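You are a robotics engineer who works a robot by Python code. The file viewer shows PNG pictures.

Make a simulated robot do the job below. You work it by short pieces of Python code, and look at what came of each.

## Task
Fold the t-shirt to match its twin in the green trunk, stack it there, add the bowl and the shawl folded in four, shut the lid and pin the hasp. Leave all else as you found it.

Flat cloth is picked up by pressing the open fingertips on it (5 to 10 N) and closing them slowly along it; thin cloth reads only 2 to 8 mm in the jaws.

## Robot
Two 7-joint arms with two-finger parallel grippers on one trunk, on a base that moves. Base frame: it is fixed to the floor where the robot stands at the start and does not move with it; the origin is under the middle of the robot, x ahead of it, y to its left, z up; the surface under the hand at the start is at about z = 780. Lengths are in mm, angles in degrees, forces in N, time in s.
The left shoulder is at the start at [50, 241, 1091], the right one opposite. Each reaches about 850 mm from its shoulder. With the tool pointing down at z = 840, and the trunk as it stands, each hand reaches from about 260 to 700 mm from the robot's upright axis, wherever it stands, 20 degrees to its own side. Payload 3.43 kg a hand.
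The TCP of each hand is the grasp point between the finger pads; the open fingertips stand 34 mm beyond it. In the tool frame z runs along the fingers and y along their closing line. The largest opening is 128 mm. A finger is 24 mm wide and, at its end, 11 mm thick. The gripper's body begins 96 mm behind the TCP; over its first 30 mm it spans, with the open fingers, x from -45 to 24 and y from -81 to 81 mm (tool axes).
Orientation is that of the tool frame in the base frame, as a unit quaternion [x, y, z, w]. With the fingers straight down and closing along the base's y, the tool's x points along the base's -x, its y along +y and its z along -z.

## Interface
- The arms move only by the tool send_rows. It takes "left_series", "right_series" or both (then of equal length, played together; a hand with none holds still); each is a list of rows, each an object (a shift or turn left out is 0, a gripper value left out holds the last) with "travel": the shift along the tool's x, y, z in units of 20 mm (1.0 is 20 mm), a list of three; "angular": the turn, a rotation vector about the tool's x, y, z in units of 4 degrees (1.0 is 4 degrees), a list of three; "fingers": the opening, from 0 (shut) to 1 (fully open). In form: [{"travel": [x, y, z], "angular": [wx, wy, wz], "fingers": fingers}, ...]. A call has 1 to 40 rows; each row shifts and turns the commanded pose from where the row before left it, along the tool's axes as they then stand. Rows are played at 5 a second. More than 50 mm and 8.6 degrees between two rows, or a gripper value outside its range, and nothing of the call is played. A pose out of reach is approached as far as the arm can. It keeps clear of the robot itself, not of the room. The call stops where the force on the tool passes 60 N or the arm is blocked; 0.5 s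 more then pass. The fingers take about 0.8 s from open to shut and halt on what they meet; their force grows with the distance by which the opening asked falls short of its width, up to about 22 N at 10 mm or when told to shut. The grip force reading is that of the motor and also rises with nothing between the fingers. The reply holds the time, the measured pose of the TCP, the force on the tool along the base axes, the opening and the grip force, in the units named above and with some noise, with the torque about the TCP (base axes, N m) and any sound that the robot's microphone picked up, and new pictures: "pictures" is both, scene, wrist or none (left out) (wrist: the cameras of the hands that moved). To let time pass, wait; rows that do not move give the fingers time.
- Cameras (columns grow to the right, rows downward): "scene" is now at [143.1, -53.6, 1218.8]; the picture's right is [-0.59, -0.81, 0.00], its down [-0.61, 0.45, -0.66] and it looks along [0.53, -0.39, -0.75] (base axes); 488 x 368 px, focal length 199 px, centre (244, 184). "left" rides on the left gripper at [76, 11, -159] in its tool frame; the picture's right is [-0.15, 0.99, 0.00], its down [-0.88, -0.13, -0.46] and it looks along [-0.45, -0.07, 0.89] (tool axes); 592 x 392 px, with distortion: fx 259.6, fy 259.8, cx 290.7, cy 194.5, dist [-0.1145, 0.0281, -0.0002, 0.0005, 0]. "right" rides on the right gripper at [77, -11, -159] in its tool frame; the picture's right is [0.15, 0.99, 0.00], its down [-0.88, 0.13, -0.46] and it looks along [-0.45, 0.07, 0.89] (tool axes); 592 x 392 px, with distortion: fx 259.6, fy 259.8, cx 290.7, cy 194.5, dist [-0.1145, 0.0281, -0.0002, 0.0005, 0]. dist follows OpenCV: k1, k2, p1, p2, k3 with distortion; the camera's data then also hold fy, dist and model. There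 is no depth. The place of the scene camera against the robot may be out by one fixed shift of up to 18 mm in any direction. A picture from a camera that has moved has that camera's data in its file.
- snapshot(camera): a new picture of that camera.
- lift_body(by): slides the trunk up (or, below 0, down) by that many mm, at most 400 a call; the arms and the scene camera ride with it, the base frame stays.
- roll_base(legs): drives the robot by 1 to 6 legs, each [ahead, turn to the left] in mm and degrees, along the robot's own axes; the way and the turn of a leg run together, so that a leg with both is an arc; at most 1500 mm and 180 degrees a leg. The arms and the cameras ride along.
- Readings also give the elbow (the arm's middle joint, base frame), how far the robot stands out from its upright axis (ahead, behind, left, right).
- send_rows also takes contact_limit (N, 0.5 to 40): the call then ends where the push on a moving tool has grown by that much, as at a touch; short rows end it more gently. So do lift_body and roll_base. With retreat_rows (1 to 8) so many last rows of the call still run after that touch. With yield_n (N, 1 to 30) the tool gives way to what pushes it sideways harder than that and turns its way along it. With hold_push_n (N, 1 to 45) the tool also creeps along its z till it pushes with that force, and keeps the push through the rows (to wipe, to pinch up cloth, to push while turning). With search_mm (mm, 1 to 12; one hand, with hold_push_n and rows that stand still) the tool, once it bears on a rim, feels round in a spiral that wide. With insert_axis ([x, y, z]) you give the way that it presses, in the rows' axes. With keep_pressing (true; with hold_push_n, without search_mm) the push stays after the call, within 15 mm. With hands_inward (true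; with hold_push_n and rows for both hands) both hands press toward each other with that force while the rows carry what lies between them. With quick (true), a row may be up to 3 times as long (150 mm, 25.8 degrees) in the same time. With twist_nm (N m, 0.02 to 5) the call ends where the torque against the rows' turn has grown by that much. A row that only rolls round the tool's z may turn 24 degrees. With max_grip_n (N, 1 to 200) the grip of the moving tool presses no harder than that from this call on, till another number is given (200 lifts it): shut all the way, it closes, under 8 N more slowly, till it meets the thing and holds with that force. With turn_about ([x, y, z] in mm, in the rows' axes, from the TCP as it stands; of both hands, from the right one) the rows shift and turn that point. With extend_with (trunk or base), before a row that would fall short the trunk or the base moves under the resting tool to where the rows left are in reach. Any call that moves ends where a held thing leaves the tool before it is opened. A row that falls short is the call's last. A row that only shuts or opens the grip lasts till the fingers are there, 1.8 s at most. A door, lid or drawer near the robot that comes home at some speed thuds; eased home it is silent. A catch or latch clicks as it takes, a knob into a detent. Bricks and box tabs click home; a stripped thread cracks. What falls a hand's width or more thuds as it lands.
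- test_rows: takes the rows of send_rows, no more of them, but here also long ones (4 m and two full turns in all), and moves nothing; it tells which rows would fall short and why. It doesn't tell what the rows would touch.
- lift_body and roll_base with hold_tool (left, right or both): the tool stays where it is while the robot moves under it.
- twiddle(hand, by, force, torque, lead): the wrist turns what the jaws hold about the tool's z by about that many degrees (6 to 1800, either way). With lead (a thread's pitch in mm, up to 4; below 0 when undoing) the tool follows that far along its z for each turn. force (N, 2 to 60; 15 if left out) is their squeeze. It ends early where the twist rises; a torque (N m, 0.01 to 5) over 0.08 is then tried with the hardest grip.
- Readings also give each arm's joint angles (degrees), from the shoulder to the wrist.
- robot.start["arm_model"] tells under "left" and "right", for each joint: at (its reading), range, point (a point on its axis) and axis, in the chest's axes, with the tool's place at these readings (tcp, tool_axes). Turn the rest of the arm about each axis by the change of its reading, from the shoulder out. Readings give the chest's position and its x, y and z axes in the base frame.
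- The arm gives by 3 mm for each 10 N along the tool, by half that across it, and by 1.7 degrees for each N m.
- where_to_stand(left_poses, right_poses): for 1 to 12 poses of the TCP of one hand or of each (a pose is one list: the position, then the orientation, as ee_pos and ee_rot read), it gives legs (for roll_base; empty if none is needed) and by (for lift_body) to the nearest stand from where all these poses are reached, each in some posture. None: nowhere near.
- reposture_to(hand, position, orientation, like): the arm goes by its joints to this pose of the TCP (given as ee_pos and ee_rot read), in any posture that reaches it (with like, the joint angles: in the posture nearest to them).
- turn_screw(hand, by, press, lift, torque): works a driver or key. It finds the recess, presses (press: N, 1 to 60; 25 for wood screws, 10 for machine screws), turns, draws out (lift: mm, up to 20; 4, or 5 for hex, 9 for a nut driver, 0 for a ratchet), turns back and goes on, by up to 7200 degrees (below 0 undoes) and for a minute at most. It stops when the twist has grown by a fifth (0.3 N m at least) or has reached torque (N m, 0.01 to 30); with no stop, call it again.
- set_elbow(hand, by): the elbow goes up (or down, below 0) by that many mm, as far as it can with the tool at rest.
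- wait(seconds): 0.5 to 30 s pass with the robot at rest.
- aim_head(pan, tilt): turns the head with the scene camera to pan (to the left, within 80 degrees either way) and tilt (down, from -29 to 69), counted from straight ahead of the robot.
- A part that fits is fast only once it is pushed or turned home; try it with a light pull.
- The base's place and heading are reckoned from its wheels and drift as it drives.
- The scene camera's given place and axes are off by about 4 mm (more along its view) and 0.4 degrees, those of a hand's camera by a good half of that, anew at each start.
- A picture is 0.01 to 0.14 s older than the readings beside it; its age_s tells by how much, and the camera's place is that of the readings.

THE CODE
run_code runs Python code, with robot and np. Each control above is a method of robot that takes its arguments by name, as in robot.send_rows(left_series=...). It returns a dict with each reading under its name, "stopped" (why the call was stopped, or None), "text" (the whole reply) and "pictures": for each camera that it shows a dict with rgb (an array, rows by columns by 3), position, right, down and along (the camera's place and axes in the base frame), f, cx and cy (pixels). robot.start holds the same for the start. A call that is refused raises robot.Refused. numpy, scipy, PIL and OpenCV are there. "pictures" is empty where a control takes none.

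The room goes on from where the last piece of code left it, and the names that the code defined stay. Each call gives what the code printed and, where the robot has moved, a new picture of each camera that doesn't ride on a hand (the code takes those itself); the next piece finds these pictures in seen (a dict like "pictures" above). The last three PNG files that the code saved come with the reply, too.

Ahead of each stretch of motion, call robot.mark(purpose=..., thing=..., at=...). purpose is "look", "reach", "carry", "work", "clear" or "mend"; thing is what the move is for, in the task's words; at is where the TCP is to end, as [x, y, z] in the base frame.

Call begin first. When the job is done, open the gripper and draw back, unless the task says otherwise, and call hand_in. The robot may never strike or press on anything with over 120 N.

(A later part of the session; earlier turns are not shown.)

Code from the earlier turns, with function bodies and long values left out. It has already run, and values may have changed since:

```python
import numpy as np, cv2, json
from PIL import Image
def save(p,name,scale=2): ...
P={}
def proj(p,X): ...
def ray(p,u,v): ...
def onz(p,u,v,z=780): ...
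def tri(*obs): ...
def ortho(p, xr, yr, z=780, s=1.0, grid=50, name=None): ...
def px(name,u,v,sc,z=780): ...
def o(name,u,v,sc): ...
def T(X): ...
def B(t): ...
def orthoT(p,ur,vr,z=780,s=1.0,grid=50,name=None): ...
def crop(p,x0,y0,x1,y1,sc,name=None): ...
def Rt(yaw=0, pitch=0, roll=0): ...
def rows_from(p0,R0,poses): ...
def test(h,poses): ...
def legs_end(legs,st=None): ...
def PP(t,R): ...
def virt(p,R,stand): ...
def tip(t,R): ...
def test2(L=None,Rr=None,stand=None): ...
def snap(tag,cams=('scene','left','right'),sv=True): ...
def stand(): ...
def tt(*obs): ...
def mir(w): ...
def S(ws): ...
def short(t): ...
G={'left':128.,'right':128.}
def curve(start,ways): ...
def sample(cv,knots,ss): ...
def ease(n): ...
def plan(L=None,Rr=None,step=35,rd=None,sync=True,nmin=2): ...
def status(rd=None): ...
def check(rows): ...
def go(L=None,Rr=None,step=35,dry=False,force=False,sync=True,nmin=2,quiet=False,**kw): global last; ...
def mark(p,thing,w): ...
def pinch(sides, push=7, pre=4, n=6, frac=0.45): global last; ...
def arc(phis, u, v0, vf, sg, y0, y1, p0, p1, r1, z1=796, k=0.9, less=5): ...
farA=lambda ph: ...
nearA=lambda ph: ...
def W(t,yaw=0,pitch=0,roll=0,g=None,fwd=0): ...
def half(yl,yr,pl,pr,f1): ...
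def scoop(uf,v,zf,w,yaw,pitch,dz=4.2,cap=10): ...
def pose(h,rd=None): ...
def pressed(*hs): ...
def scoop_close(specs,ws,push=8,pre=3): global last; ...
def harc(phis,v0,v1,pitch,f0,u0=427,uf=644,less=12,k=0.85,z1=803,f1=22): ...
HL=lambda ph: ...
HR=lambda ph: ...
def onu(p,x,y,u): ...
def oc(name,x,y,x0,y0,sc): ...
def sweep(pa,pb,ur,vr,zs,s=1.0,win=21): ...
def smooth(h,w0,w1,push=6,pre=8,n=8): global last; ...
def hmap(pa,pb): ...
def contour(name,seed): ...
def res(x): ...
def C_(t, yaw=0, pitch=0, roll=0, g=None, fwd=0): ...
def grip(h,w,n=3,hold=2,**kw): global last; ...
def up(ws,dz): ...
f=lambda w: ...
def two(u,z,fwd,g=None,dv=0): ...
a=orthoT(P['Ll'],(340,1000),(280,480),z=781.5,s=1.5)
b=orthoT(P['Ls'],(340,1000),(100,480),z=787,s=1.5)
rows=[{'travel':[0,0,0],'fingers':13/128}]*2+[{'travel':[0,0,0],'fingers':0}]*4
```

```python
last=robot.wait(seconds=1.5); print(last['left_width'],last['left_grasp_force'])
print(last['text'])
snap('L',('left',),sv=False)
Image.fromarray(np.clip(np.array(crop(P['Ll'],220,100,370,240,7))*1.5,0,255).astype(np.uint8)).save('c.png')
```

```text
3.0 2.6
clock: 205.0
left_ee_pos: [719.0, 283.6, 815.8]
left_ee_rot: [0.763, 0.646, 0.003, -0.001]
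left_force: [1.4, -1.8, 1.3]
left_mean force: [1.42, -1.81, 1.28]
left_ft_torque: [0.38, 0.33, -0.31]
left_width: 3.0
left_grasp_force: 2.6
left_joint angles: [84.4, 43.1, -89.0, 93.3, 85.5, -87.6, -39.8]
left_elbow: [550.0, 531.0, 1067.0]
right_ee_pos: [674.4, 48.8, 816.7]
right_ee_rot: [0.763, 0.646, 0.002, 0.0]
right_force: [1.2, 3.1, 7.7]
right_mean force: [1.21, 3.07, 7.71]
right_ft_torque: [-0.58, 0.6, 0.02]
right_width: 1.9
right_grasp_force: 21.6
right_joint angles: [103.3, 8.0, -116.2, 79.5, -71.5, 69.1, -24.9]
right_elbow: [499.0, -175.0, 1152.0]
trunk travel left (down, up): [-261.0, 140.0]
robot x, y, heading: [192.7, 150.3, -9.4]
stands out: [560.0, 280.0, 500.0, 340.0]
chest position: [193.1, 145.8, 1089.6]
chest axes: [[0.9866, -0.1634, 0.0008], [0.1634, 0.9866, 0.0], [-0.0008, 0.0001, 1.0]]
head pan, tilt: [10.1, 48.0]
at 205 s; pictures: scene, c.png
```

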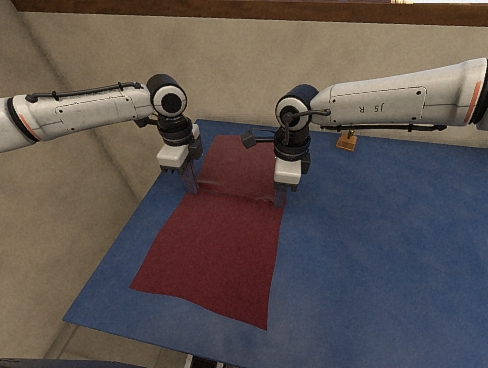

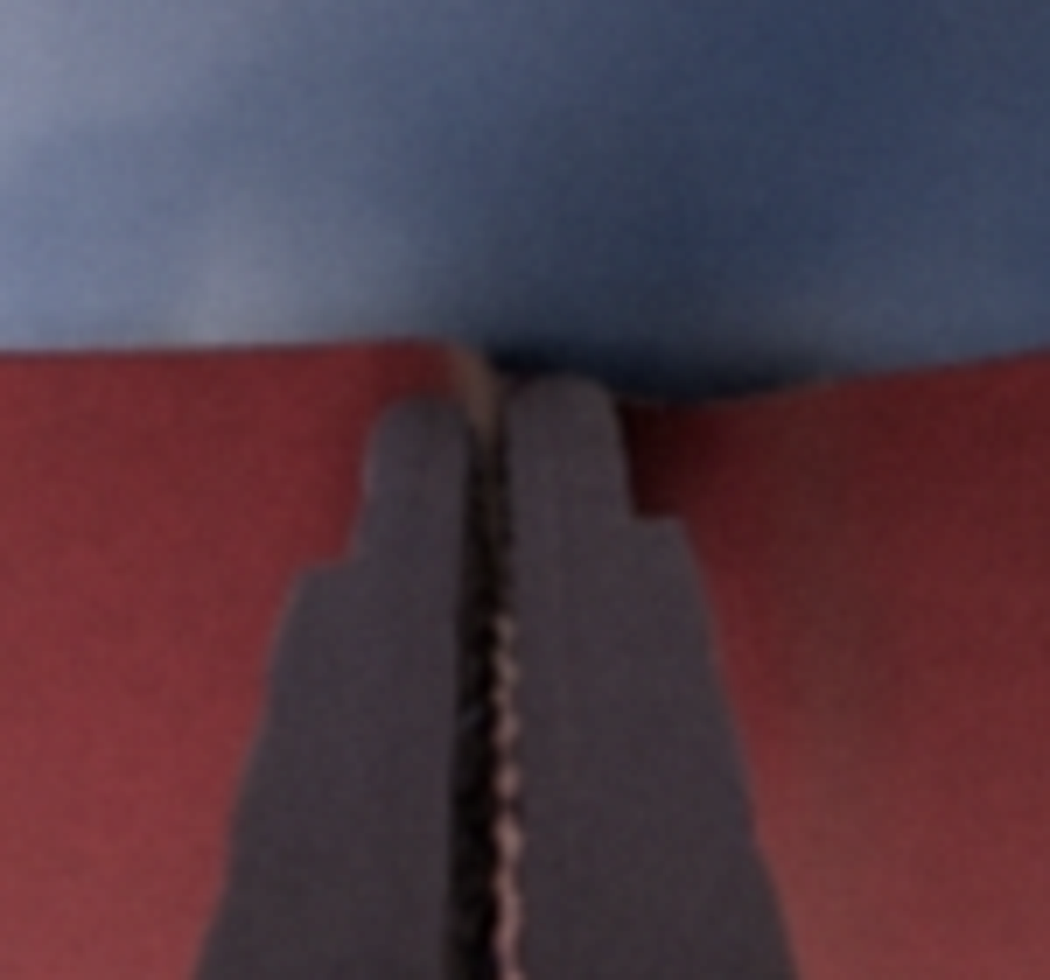

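```python
pressed('right')
def two(u,z,fwd,g=0,dv=0): return W([u+2.5,398+dv,z-8*min(1,max(0,(z-790)/40))],-90,0,0,g,fwd),W([u-2.5,158.5-dv,z],-90,0,0,g,fwd)
def go2(seq,**kw): return go([s_[0] for s_ in seq],[s_[1] for s_ in seq],**kw)
mark('work','fold the shawl in half',two(455,795,4)[0])
go2([two(660,850,2)],step=14)
snap('M',sv=False); Image.fromarray(np.clip(np.array(crop(P['Ms'],90,60,400,350,4))*1.4,0,255).astype(np.uint8)).save('c.png')
```

```text
t 206.7 stopped: None | trunk 1089.6 {}
  left tip [662.7 398.8 838.5] zax [   3.1   -0.  -100. ] F [ 0.1 -0.4 -2. ] w 3.0 gf 2.9 q [89.1, 44.6, -85.4, 96.0, 88.4, -92.9, -38.7]
  right tip [656.3 157.8 849. ] zax [  3.6  -0.1 -99.9] F [3.2 3.2 2.4] w 1.9 gf 20.9 q [110.1, 9.9, -112.4, 82.5, -69.1, 74.4, -23.8]
  > left joints allow a turn about the tool's z of: [130.0, -210.0]
  > right joints allow a turn about the tool's z of: [210.0, -150.0]
at 207 s; pictures: scene, c.png
```

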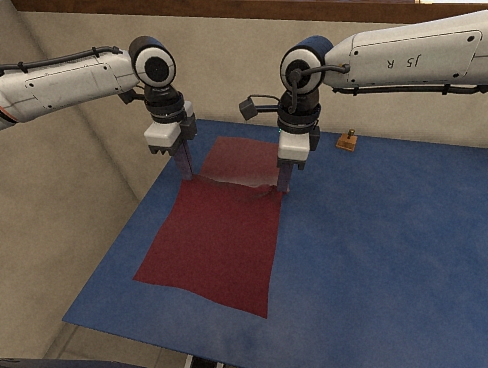

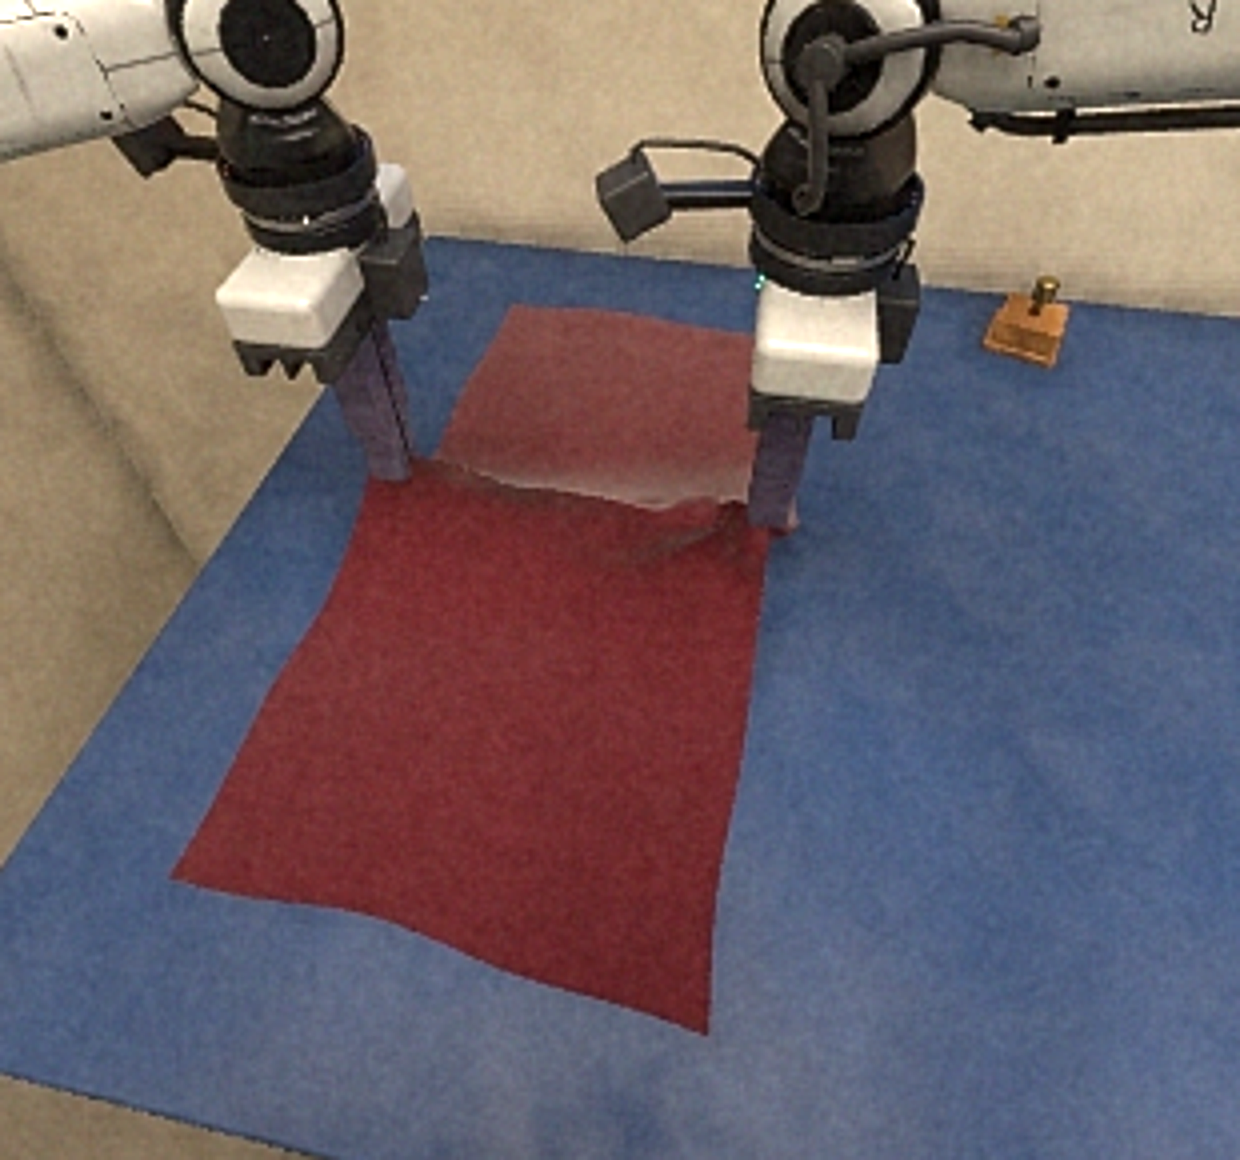

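```python
def two(u,z,fwd,g=0,dv=1.5): return W([u+2.5,398+dv,z-12*min(1,max(0,(z-790)/40))],-90,0,0,g,fwd),W([u-2.5,158.5-dv,z],-90,0,0,g,fwd)
go2([two(664,960,7),two(700,1060,15),two(780,1090,25)],step=26)
snap('N',sv=False); Image.fromarray(np.clip(np.array(crop(P['Ns'],90,0,400,290,4))*1.4,0,255).astype(np.uint8)).save('c.png'); save(P['Nl'],'Nl.png')
```

```text
t 210.1 stopped: None | trunk 1089.7 {}
  left tip [ 781.9  400.1 1077.8] zax [ 42.8   0.1 -90.4] F [ 0.4  0.2 -2.1] w 3.0 gf 2.1 q [109.8, 34.6, -77.5, 75.8, 83.2, -98.0, -49.7]
  right tip [ 778.6  156.5 1089.6] zax [ 42.9   0.2 -90.3] F [0.6 1.3 1.2] w 1.9 gf 21.2 q [126.9, 3.4, -106.0, 57.4, -71.9, 83.6, -38.6]
  > left joints allow a turn about the tool's z of: [120.0, -220.0]
  > right joints allow a turn about the tool's z of: [220.0, -130.0]
at 212 s; pictures: scene, c.png, Nl.png
```

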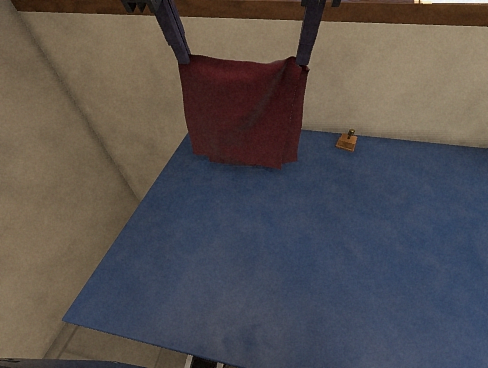

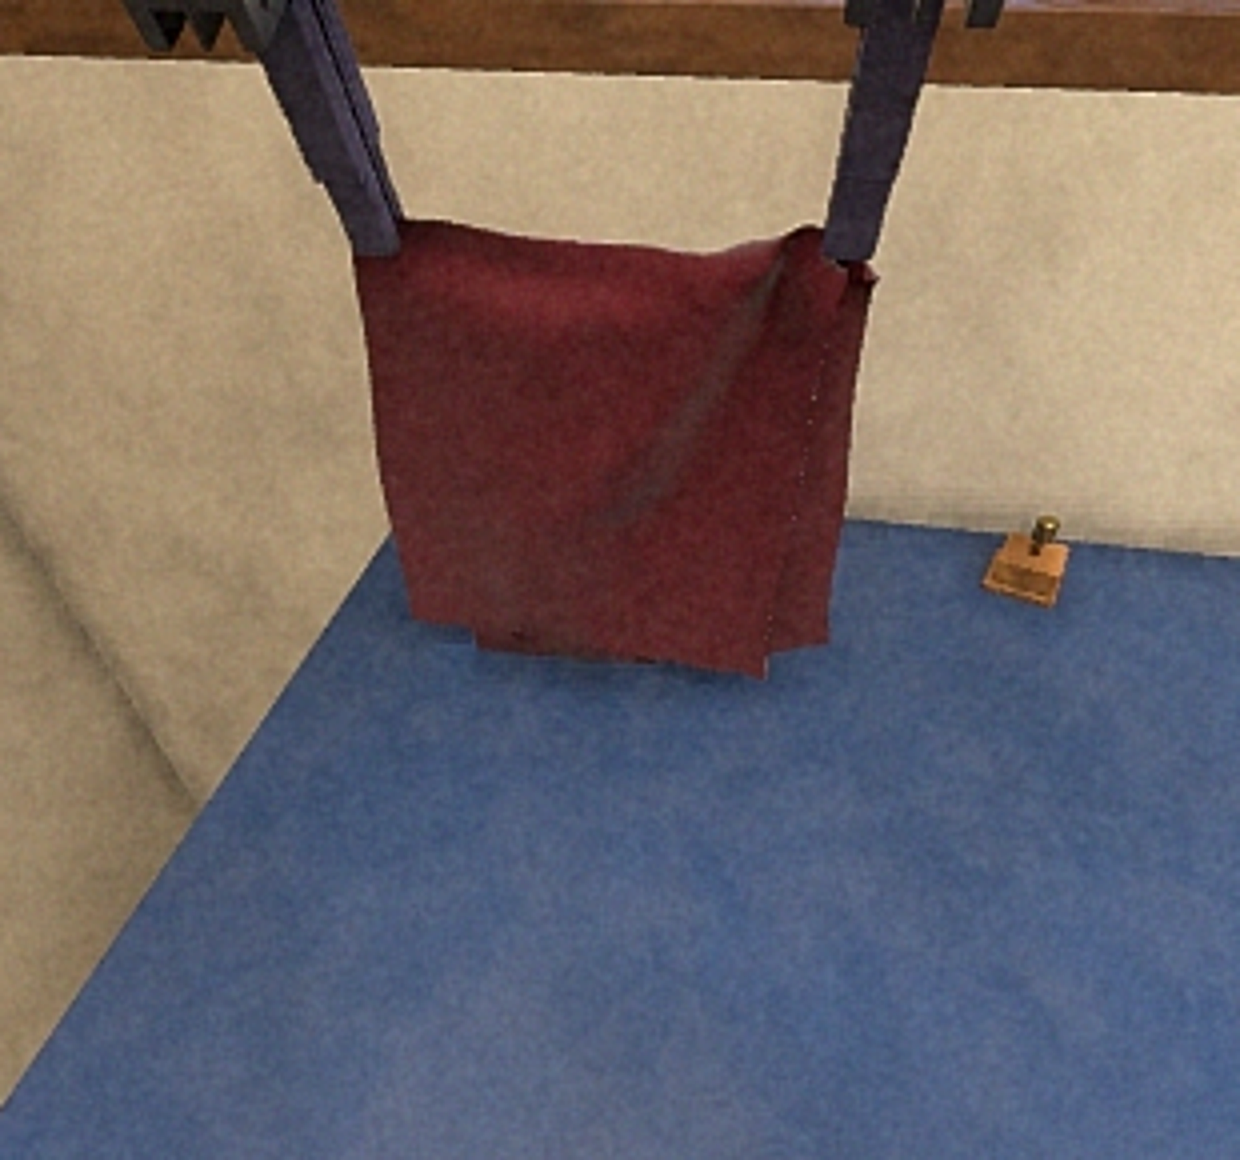

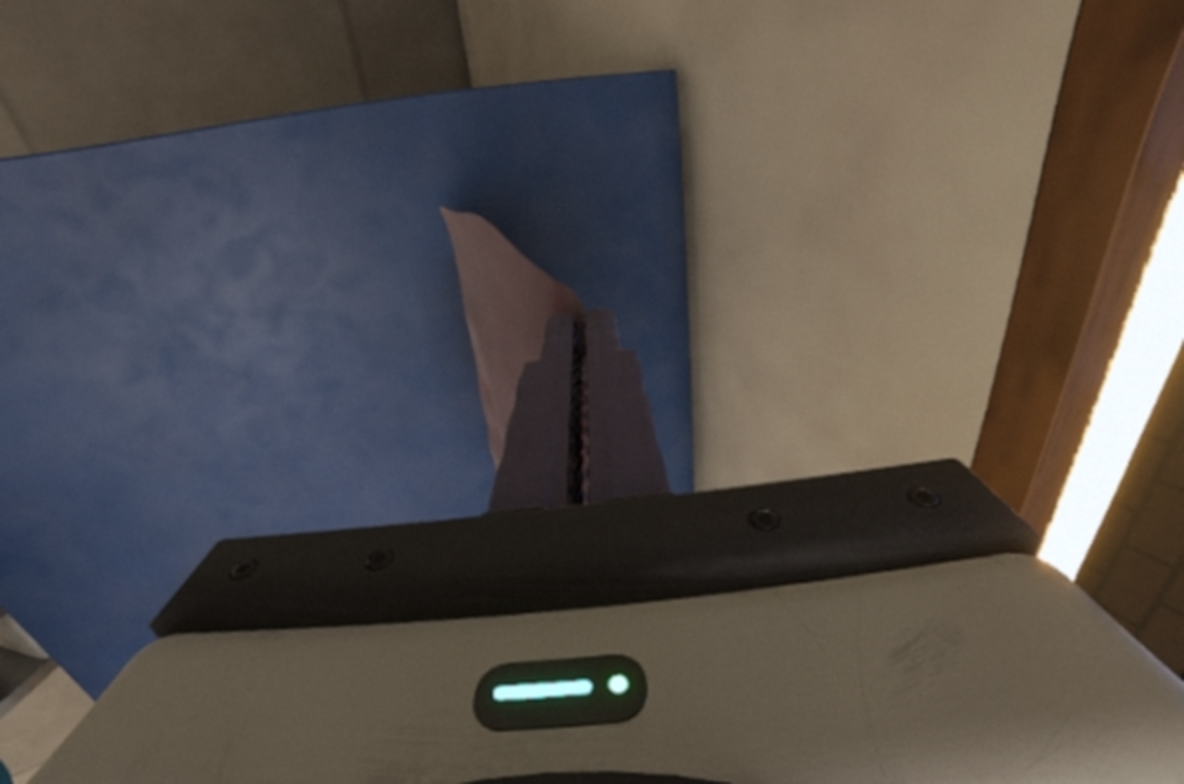

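```python
status()
snap('N',sv=False)
for n,(x,y) in dict(nearL=(412,618),farL=(477,645),nearR=(765,678),farR=(828,640)).items():
    print(n,onu(P['Ns'],90+x/4,y/4,775))
def two(u,z,fwd,g=0,dv=1.5): return W([u+2.5+10*min(1,max(0,(900-z)/110)),398+dv,z-12*min(1,max(0,(z-790)/110))],-90,0,0,g,fwd),W([u-2.5,158.5-dv,z],-90,0,0,g,fwd)
mark('work','fold the shawl in half',two(462,792,5)[1])
if go2([two(776,1066,25),two(735,1040,24),two(660,972,20),two(560,878,14),two(482,812,8),two(462,792,5)],step=22):
    snap('O',sv=False)
    Image.fromarray(np.clip(orthoT(P['Os'],(380,860),(60,500),z=787,s=2)*1.5,0,255).astype(np.uint8)).save('o.png')
    for c in 'lr': Image.fromarray(np.clip(np.array(crop(P['O'+c],0,0,592,280,2))*1.5,0,255).astype(np.uint8)).save(f'O{c}.png')
```

```text
t 210.1 stopped: None | trunk 1089.7 {}
  left tip [ 781.9  400.1 1077.8] zax [ 42.8   0.1 -90.4] F [ 0.4  0.2 -2.1] w 3.0 gf 2.1 q [109.8, 34.6, -77.5, 75.8, 83.2, -98.0, -49.7]
  right tip [ 778.6  156.5 1089.6] zax [ 42.9   0.2 -90.3] F [0.6 1.3 1.2] w 1.9 gf 21.2 q [126.9, 3.4, -106.0, 57.4, -71.9, 83.6, -38.6]
  > left joints allow a turn about the tool's z of: [120.0, -220.0]
  > right joints allow a turn about the tool's z of: [220.0, -130.0]
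nearL [775.  432.4 819.5]
farL [775.  382.6 799.4]
nearR [775.  156.9 801.3]
farR [775.  118.6 845. ]
t 217.1 stopped: None | trunk 1089.8 {}
  left tip [473.  398.5 793.5] zax [  8.5   0.1 -99.6] F [0.7 0.1 0.9] w 3.0 gf 3.0 q [82.9, 64.3, -89.5, 142.3, 78.6, -88.0, -11.7]
  right tip [456.9 155.8 793.6] zax [  7.9  -0.6 -99.7] F [0.7 2.  2.3] w 1.9 gf 21.0 q [116.9, 7.8, -116.6, 125.9, -83.8, 59.1, 21.0]
  > left joints allow a turn about the tool's z of: [160.0, -180.0]
  > right joints allow a turn about the tool's z of: [170.0, -190.0]
at 217 s; pictures: scene, o.png, Ol.png, Or.png
```

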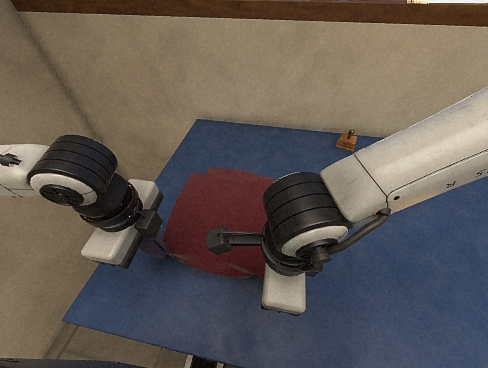

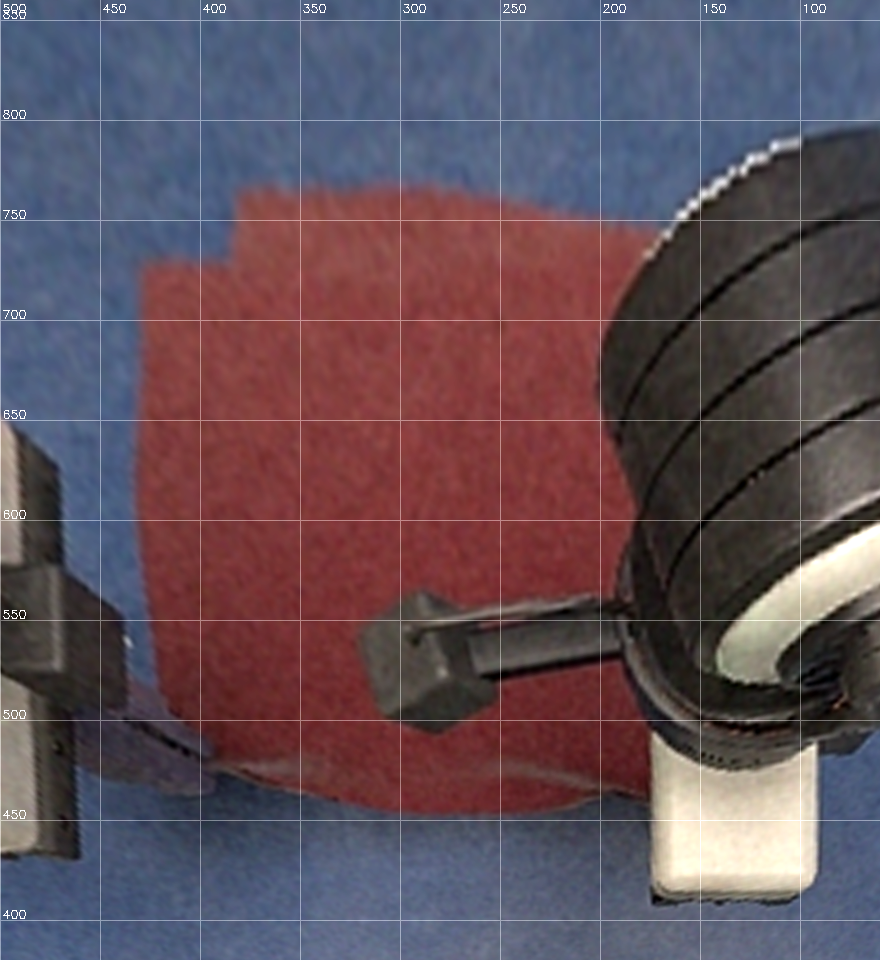

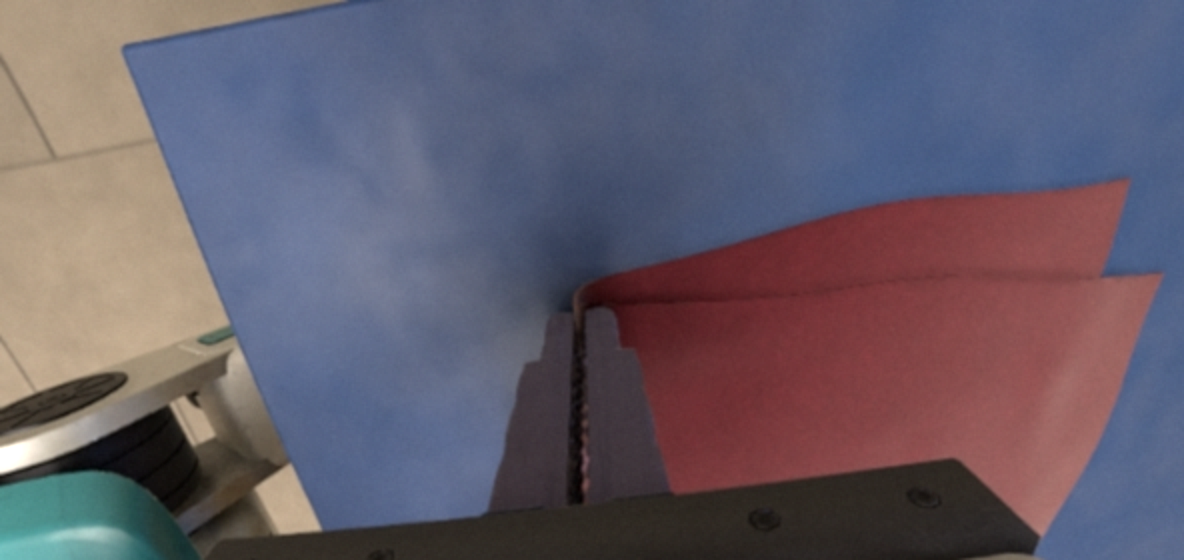

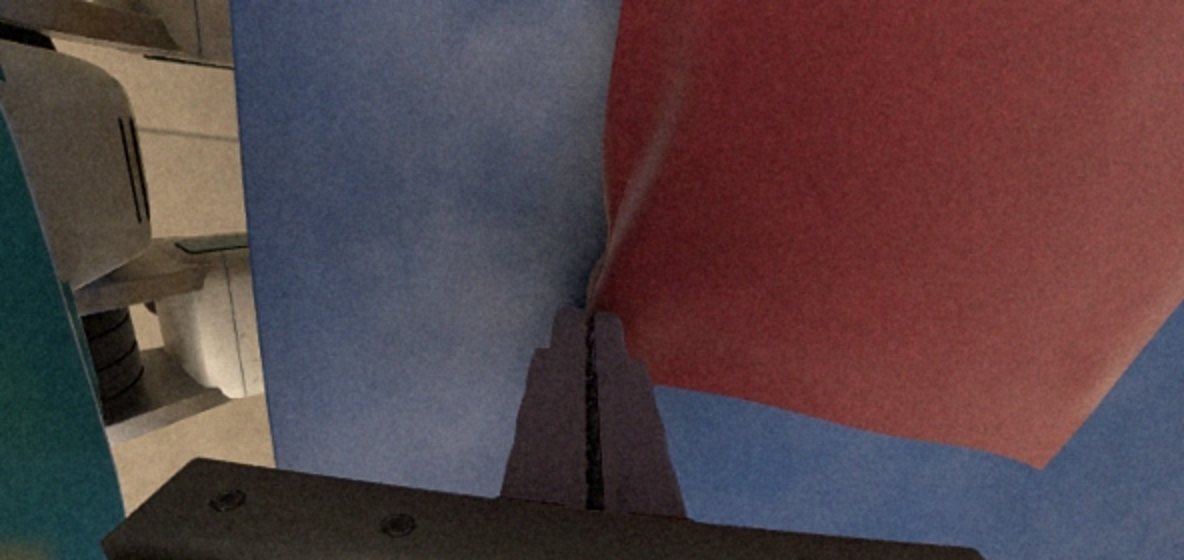

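```python
print('botL',T(px('Ol',1130,179,2,781.5)),'topL',T(px('Ol',1163,274,2,782)),'topR',T(px('Or',1043,468,2,782)))
L=[W([472,399,795],-90,0,0,22,3),W([452,399,797],-90,0,0,22,-3),W([444,399,822],-90,0,0,24,-6)]
Rr=[W([456,156,795],-90,0,0,22,3),W([440,156,797],-90,0,0,22,-2),W([436,156,822],-90,0,0,24,-4)]
mark('clear','shawl',L[-1])
if go(L,Rr,step=9,quiet=True):
    L=[W([560,385,890],-55,0,0,36,0),W([748,360,825],0,0,0,42,0)]
    Rr=[W([560,140,890],-90,0,0,36,3),W([712,124,825],-96,0,0,42,0)]
    mark('mend','shawl: top half lies askew',L[-1])
    if go(L,Rr,step=38):
        snap('Q',sv=False)
        Image.fromarray(np.clip(orthoT(P['Qs'],(380,860),(60,500),z=787,s=2)*1.5,0,255).astype(np.uint8)).save('o.png')
        for c in 'lr': Image.fromarray(np.clip(np.array(crop(P['Q'+c],0,0,592,280,2))*1.6,0,255).astype(np.uint8)).save(f'Q{c}.png')
```

```text
botL [725.8 430.2 781.5] topL [761.  381.9 782. ] topR [738.3 105.9 782. ]
t 222.7 stopped: None | trunk 1089.3 {}
  left tip [747.6 359.6 824.9] zax [  -0.     0.4 -100. ] F [ 0.4 -1.4  0.4] w 42.2 gf 0.2 q [90.8, 26.1, -90.4, 65.9, 90.5, -90.4, 39.7]
  right tip [712.2 124.1 822.8] zax [  -1.     0.1 -100. ] F [1.4 2.8 3.3] w 41.1 gf 0.1 q [103.9, 8.9, -113.9, 66.4, -67.6, 76.8, -32.1]
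  > left joints allow a turn about the tool's z of: [210.0, -130.0]
  > right joints allow a turn about the tool's z of: [210.0, -140.0]
at 223 s; pictures: scene, o.png, Ql.png, Qr.png
```

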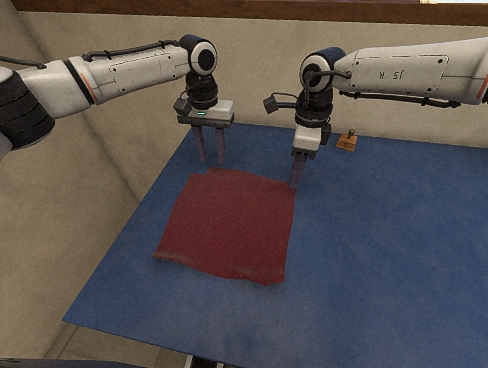

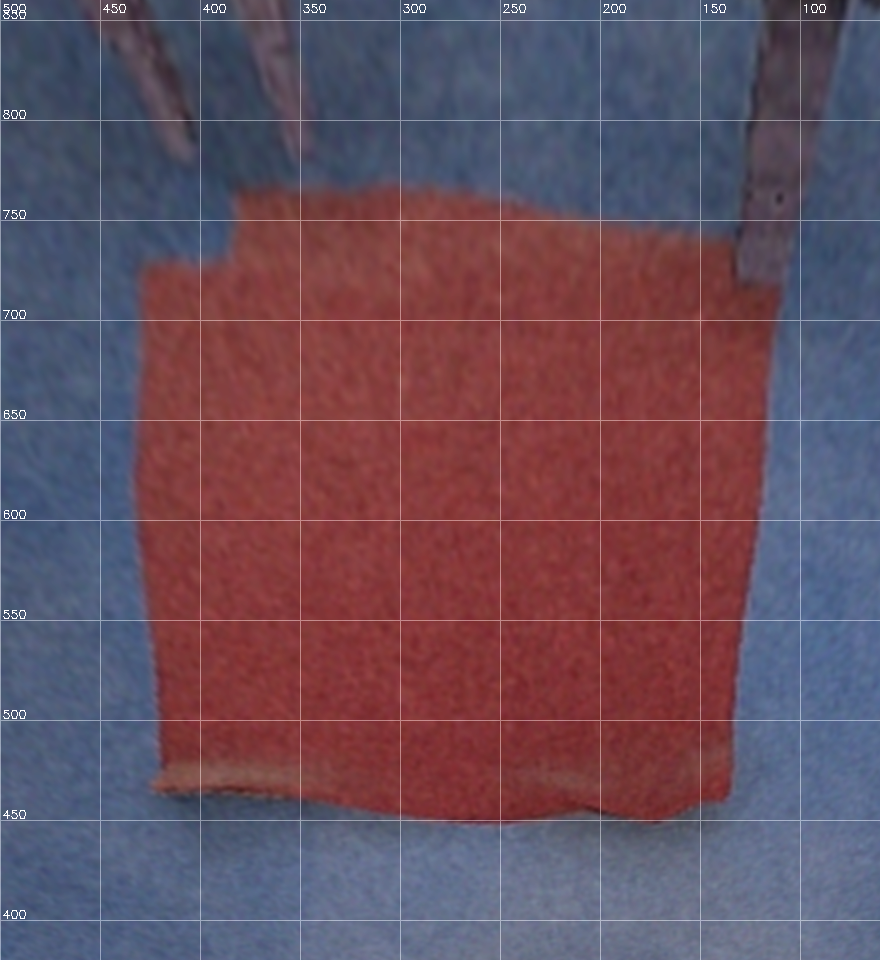

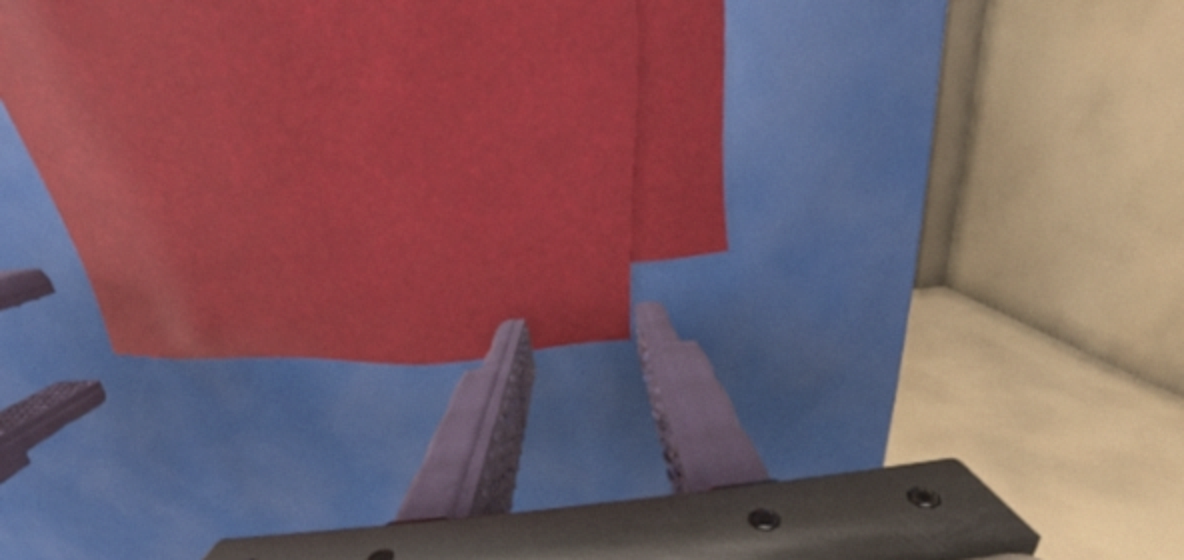

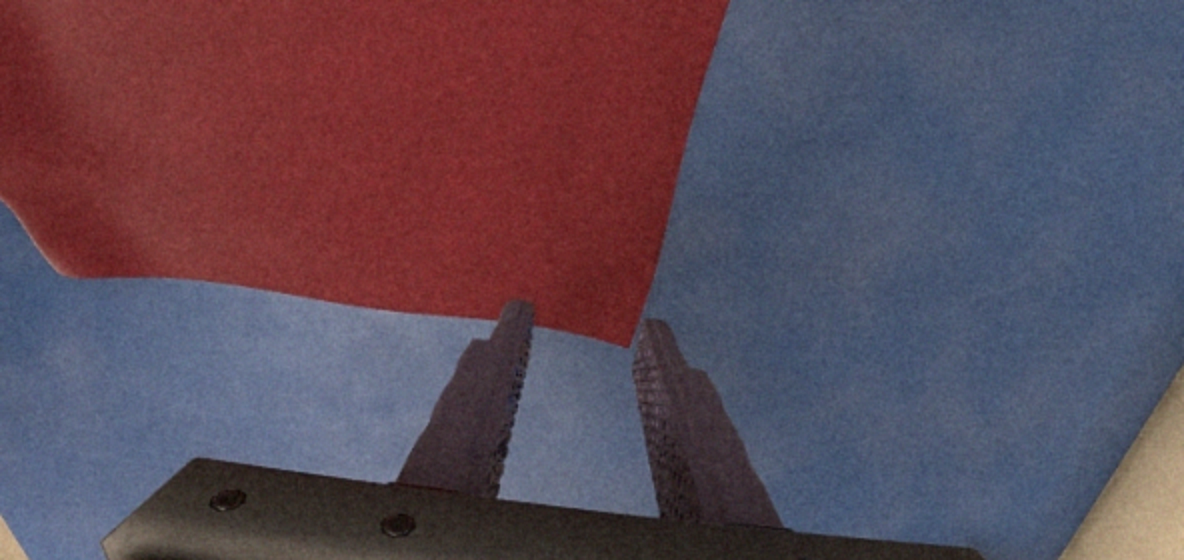

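```python
tl=T(px('Ql',630,339,2,781.5)); bl=T(px('Ql',728,249,2,781.5)); tr=T(px('Qr',629,348,2,781.5)); print(tl,bl,tr,T(px('Qr',535,326,2,781.5)),T(px('Qr',62,272,2,785)))
L=[W([tl[0]-14,tl[1]-27,784],0,0,0,42)]; Rr=[W([tr[0]-27,tr[1]+20,784],-96,0,0,42)]
def pinch2(sides,push=9,pre=3,ws=(35,28,21,14,0),frac=0.46):
    global last
    kw={}
    for h,sg in sides.items():
        w=G[h]; rows=[{'travel':[0,0,0],'fingers':w/128} for _ in range(pre)]
        for x in ws:
            rows.append({'travel':[0,sg*frac*(w-x)/20 if sg else 0.005,0],'fingers':x/128}); w=x
        rows+=[{'travel':[0,0,0],'fingers':0}]*2
        kw[h+'_series']=rows
    last=robot.send_rows(hold_push_n=push,**kw)
    for h in sides: G[h]=0.
    status()
if go(L,Rr,step=14,quiet=True):
    pinch2({'left':-1,'right':-1})
    snap('R',('left','right'),sv=False)
    a=np.hstack([np.array(crop(P['Rl'],200,75,390,245,4)),np.array(crop(P['Rr'],200,75,390,245,4))]); Image.fromarray(np.clip(a*1.6,0,255).astype(np.uint8)).save('c.png')
```

```text
[767.  381.5 781.5] [729.8 430.9 781.5] [734.6 105.2 781.5] [688.8 114.6 781.5] [449.8 137.6 785. ]
t 226.4 stopped: None | trunk 1089.4 {}
  left tip [753.6 335.8 781.7] zax [   0.6    0.  -100. ] F [1.4 3.7 8.5] w 5.2 gf 2.5 q [86.1, 21.9, -90.5, 62.1, 87.5, -86.4, 40.3]
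  right tip [688.6 127.6 782.3] zax [   1.1    0.3 -100. ] F [ 1.3  3.1 10.3] w 3.0 gf 5.8 q [101.8, 10.8, -116.0, 74.8, -72.0, 70.4, -26.0]
  > left joints allow a turn about the tool's z of: [210.0, -130.0]
  > right joints allow a turn about the tool's z of: [210.0, -140.0]
at 226 s; pictures: scene, c.png
```

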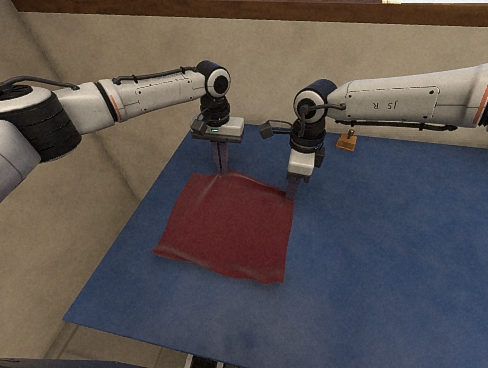

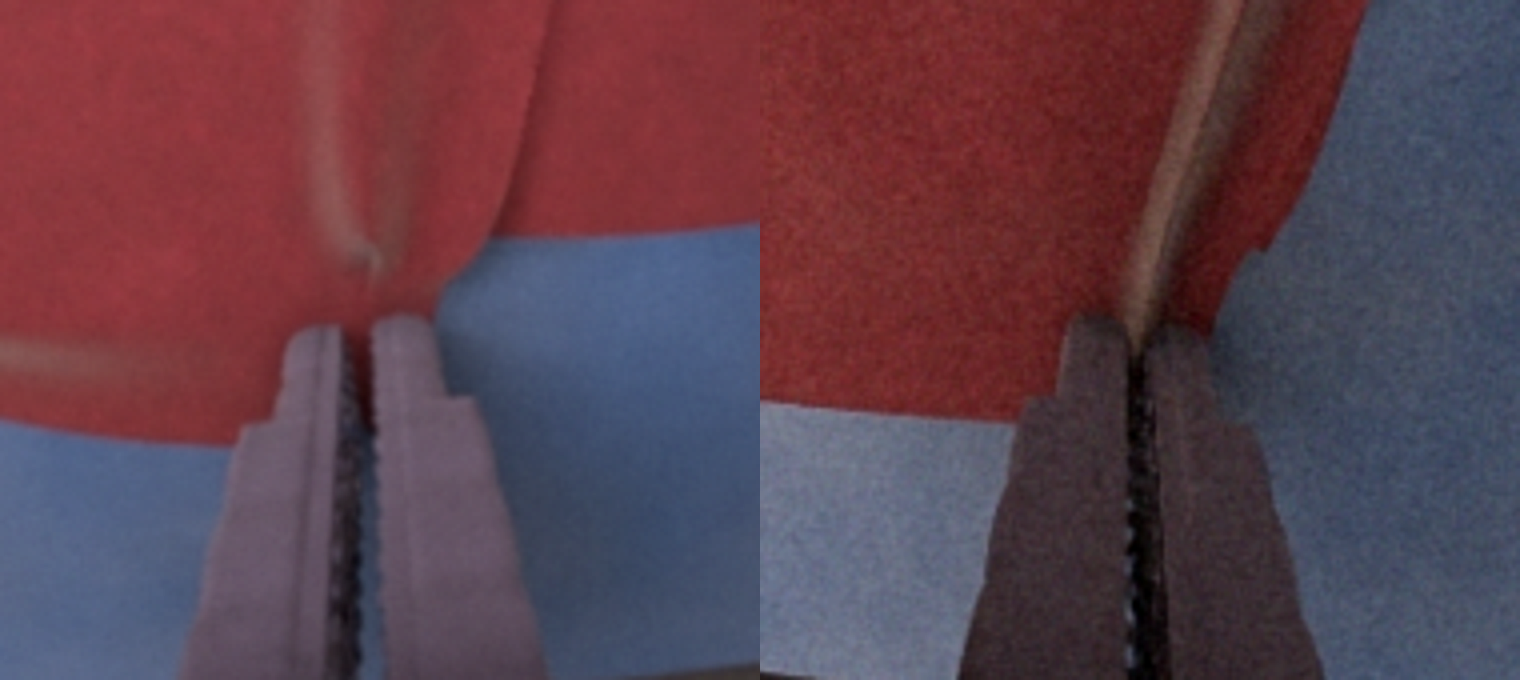

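```python
print(T(onz(P['Rr'],200+(1267-760)/4,75+252/4,781.5)))
pressed('left','right')
go([W([748,338,825],0,0,0,0)],[W([684,130,825],-96,0,0,0)],step=12)
snap('S',sv=False)
a=np.hstack([np.array(crop(P['Sl'],170,45,420,245,3)),np.array(crop(P['Sr'],170,45,420,245,3))]); Image.fromarray(np.clip(a*1.6,0,255).astype(np.uint8)).save('c.png')
Image.fromarray(np.clip(np.array(crop(P['Ss'],130,120,340,300,6))*1.5,0,255).astype(np.uint8)).save('c2.png')
```

```text
[714.1 155.1 781.5]
t 227.9 stopped: None | trunk 1089.3 {}
  left tip [748.3 336.8 821.8] zax [  -0.2   -0.2 -100. ] F [ 0.6 -0.9 -3. ] w 0.0 gf 17.3 q [89.4, 23.2, -88.3, 64.5, 89.0, -91.0, 41.3]
  right tip [684.1 129.6 824. ] zax [  -0.8   -0.  -100. ] F [-0.7  2.5  1. ] w 3.0 gf 5.5 q [105.5, 11.2, -113.4, 75.0, -69.0, 75.5, -25.9]
  > left joints allow a turn about the tool's z of: [210.0, -130.0]
  > right joints allow a turn about the tool's z of: [210.0, -140.0]
at 228 s; pictures: scene, c.png, c2.png
```

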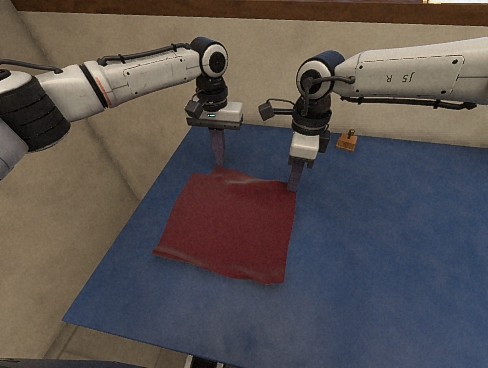

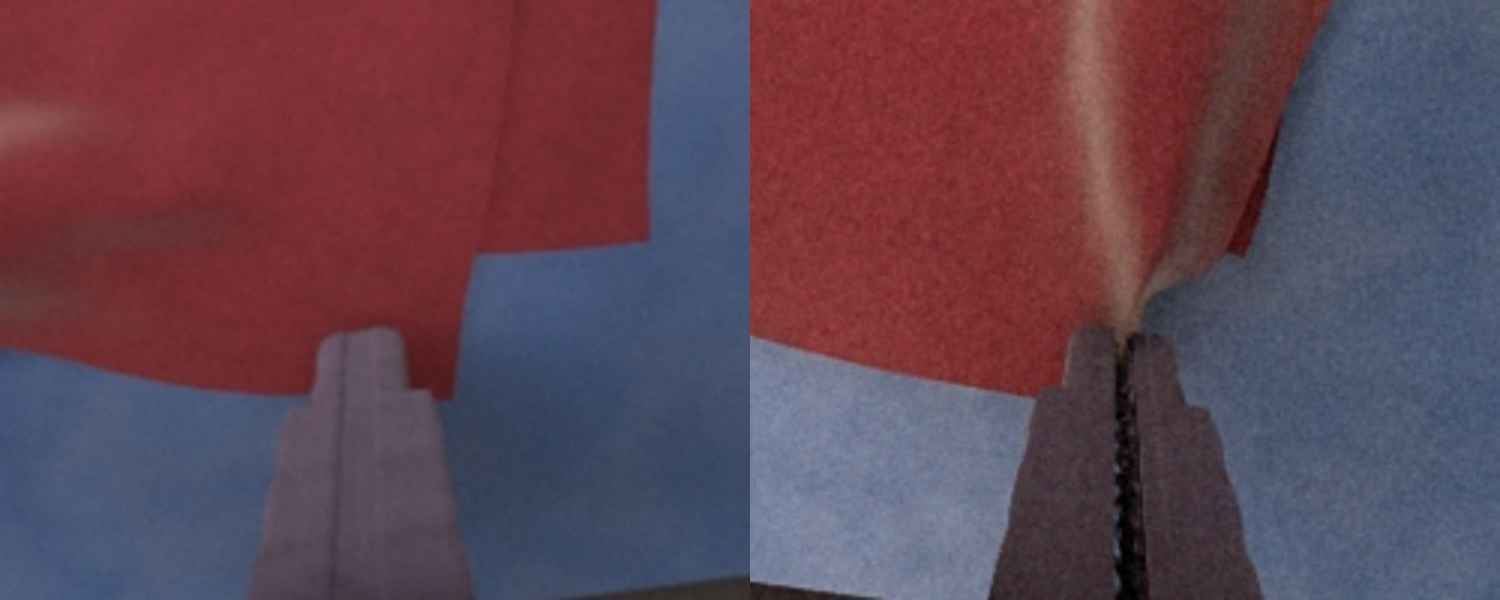

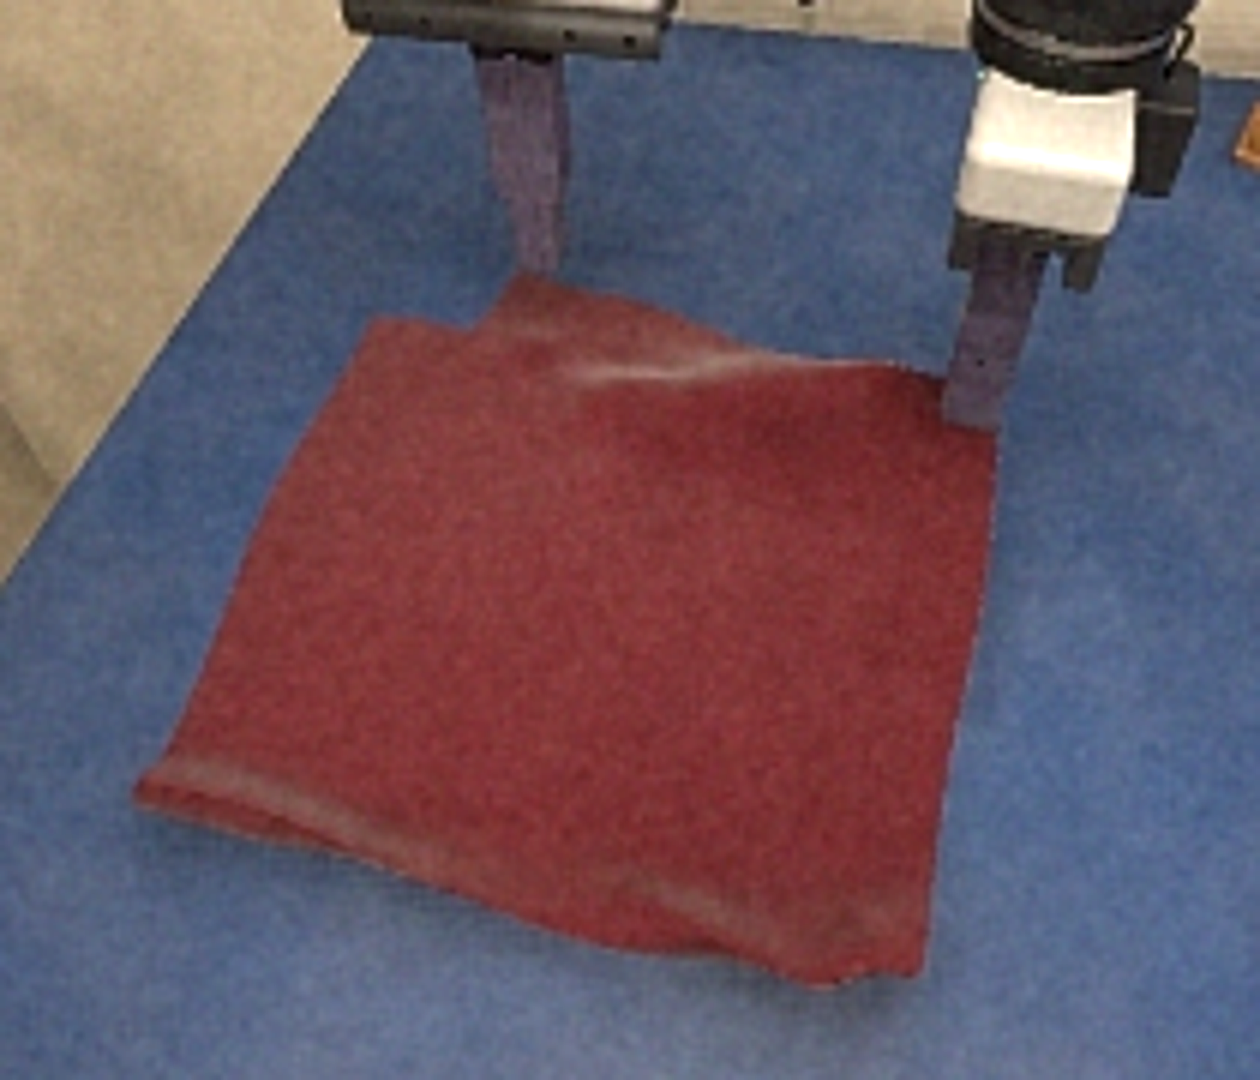

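```python
tl=T(onz(P['Sl'],170+455/3,45+400/3,781.5)); bl=T(onz(P['Sl'],170+650/3,45+240/3,781.5)); br=T(onz(P['Sr'],170+(1245-750)/3,45+256/3,781.5))
print(tl,bl,br,T(onz(P['Sl'],170+200/3,45+390/3,781.5)))
go([W([tl[0]-14,tl[1]-38,805],0,0,0,66),W([tl[0]-14,tl[1]-38,784],0,0,0,66)],None,step=11,quiet=True)
w=66; rows=[{'travel':[0,0,0],'fingers':w/128}]*3
for x in (60,54,48,42,36,30):
    rows.append({'travel':[0,-0.48*(w-x)/20,0],'fingers':x/128}); w=x
last=robot.send_rows(left_series=rows,hold_push_n=6); G['left']=30.; status()
snap('T',('left',),sv=False)
Image.fromarray(np.clip(np.array(crop(P['Tl'],170,45,420,245,5))*1.5,0,255).astype(np.uint8)).save('c.png')
```

```text
[776.6 364.1 781.5] [732.7 427.7 781.5] [722.6 153.7 781.5] [760.9 282.5 781.5]
t 232.1 stopped: None | trunk 1089.3 {}
  left tip [762.6 310.7 781.6] zax [   0.2    0.2 -100. ] F [1.2 2.5 5.8] w 30.0 gf 0.2 q [85.3, 16.6, -88.6, 56.3, 86.1, -87.6, 39.9]
  right tip [683.8 129.6 823.7] zax [  -0.8   -0.  -100. ] F [-0.6  2.5  1.1] w 3.0 gf 5.4 q [105.4, 11.2, -113.4, 75.0, -69.1, 75.5, -25.9]
  > left joints allow a turn about the tool's z of: [210.0, -130.0]
at 232 s; pictures: scene, c.png
```

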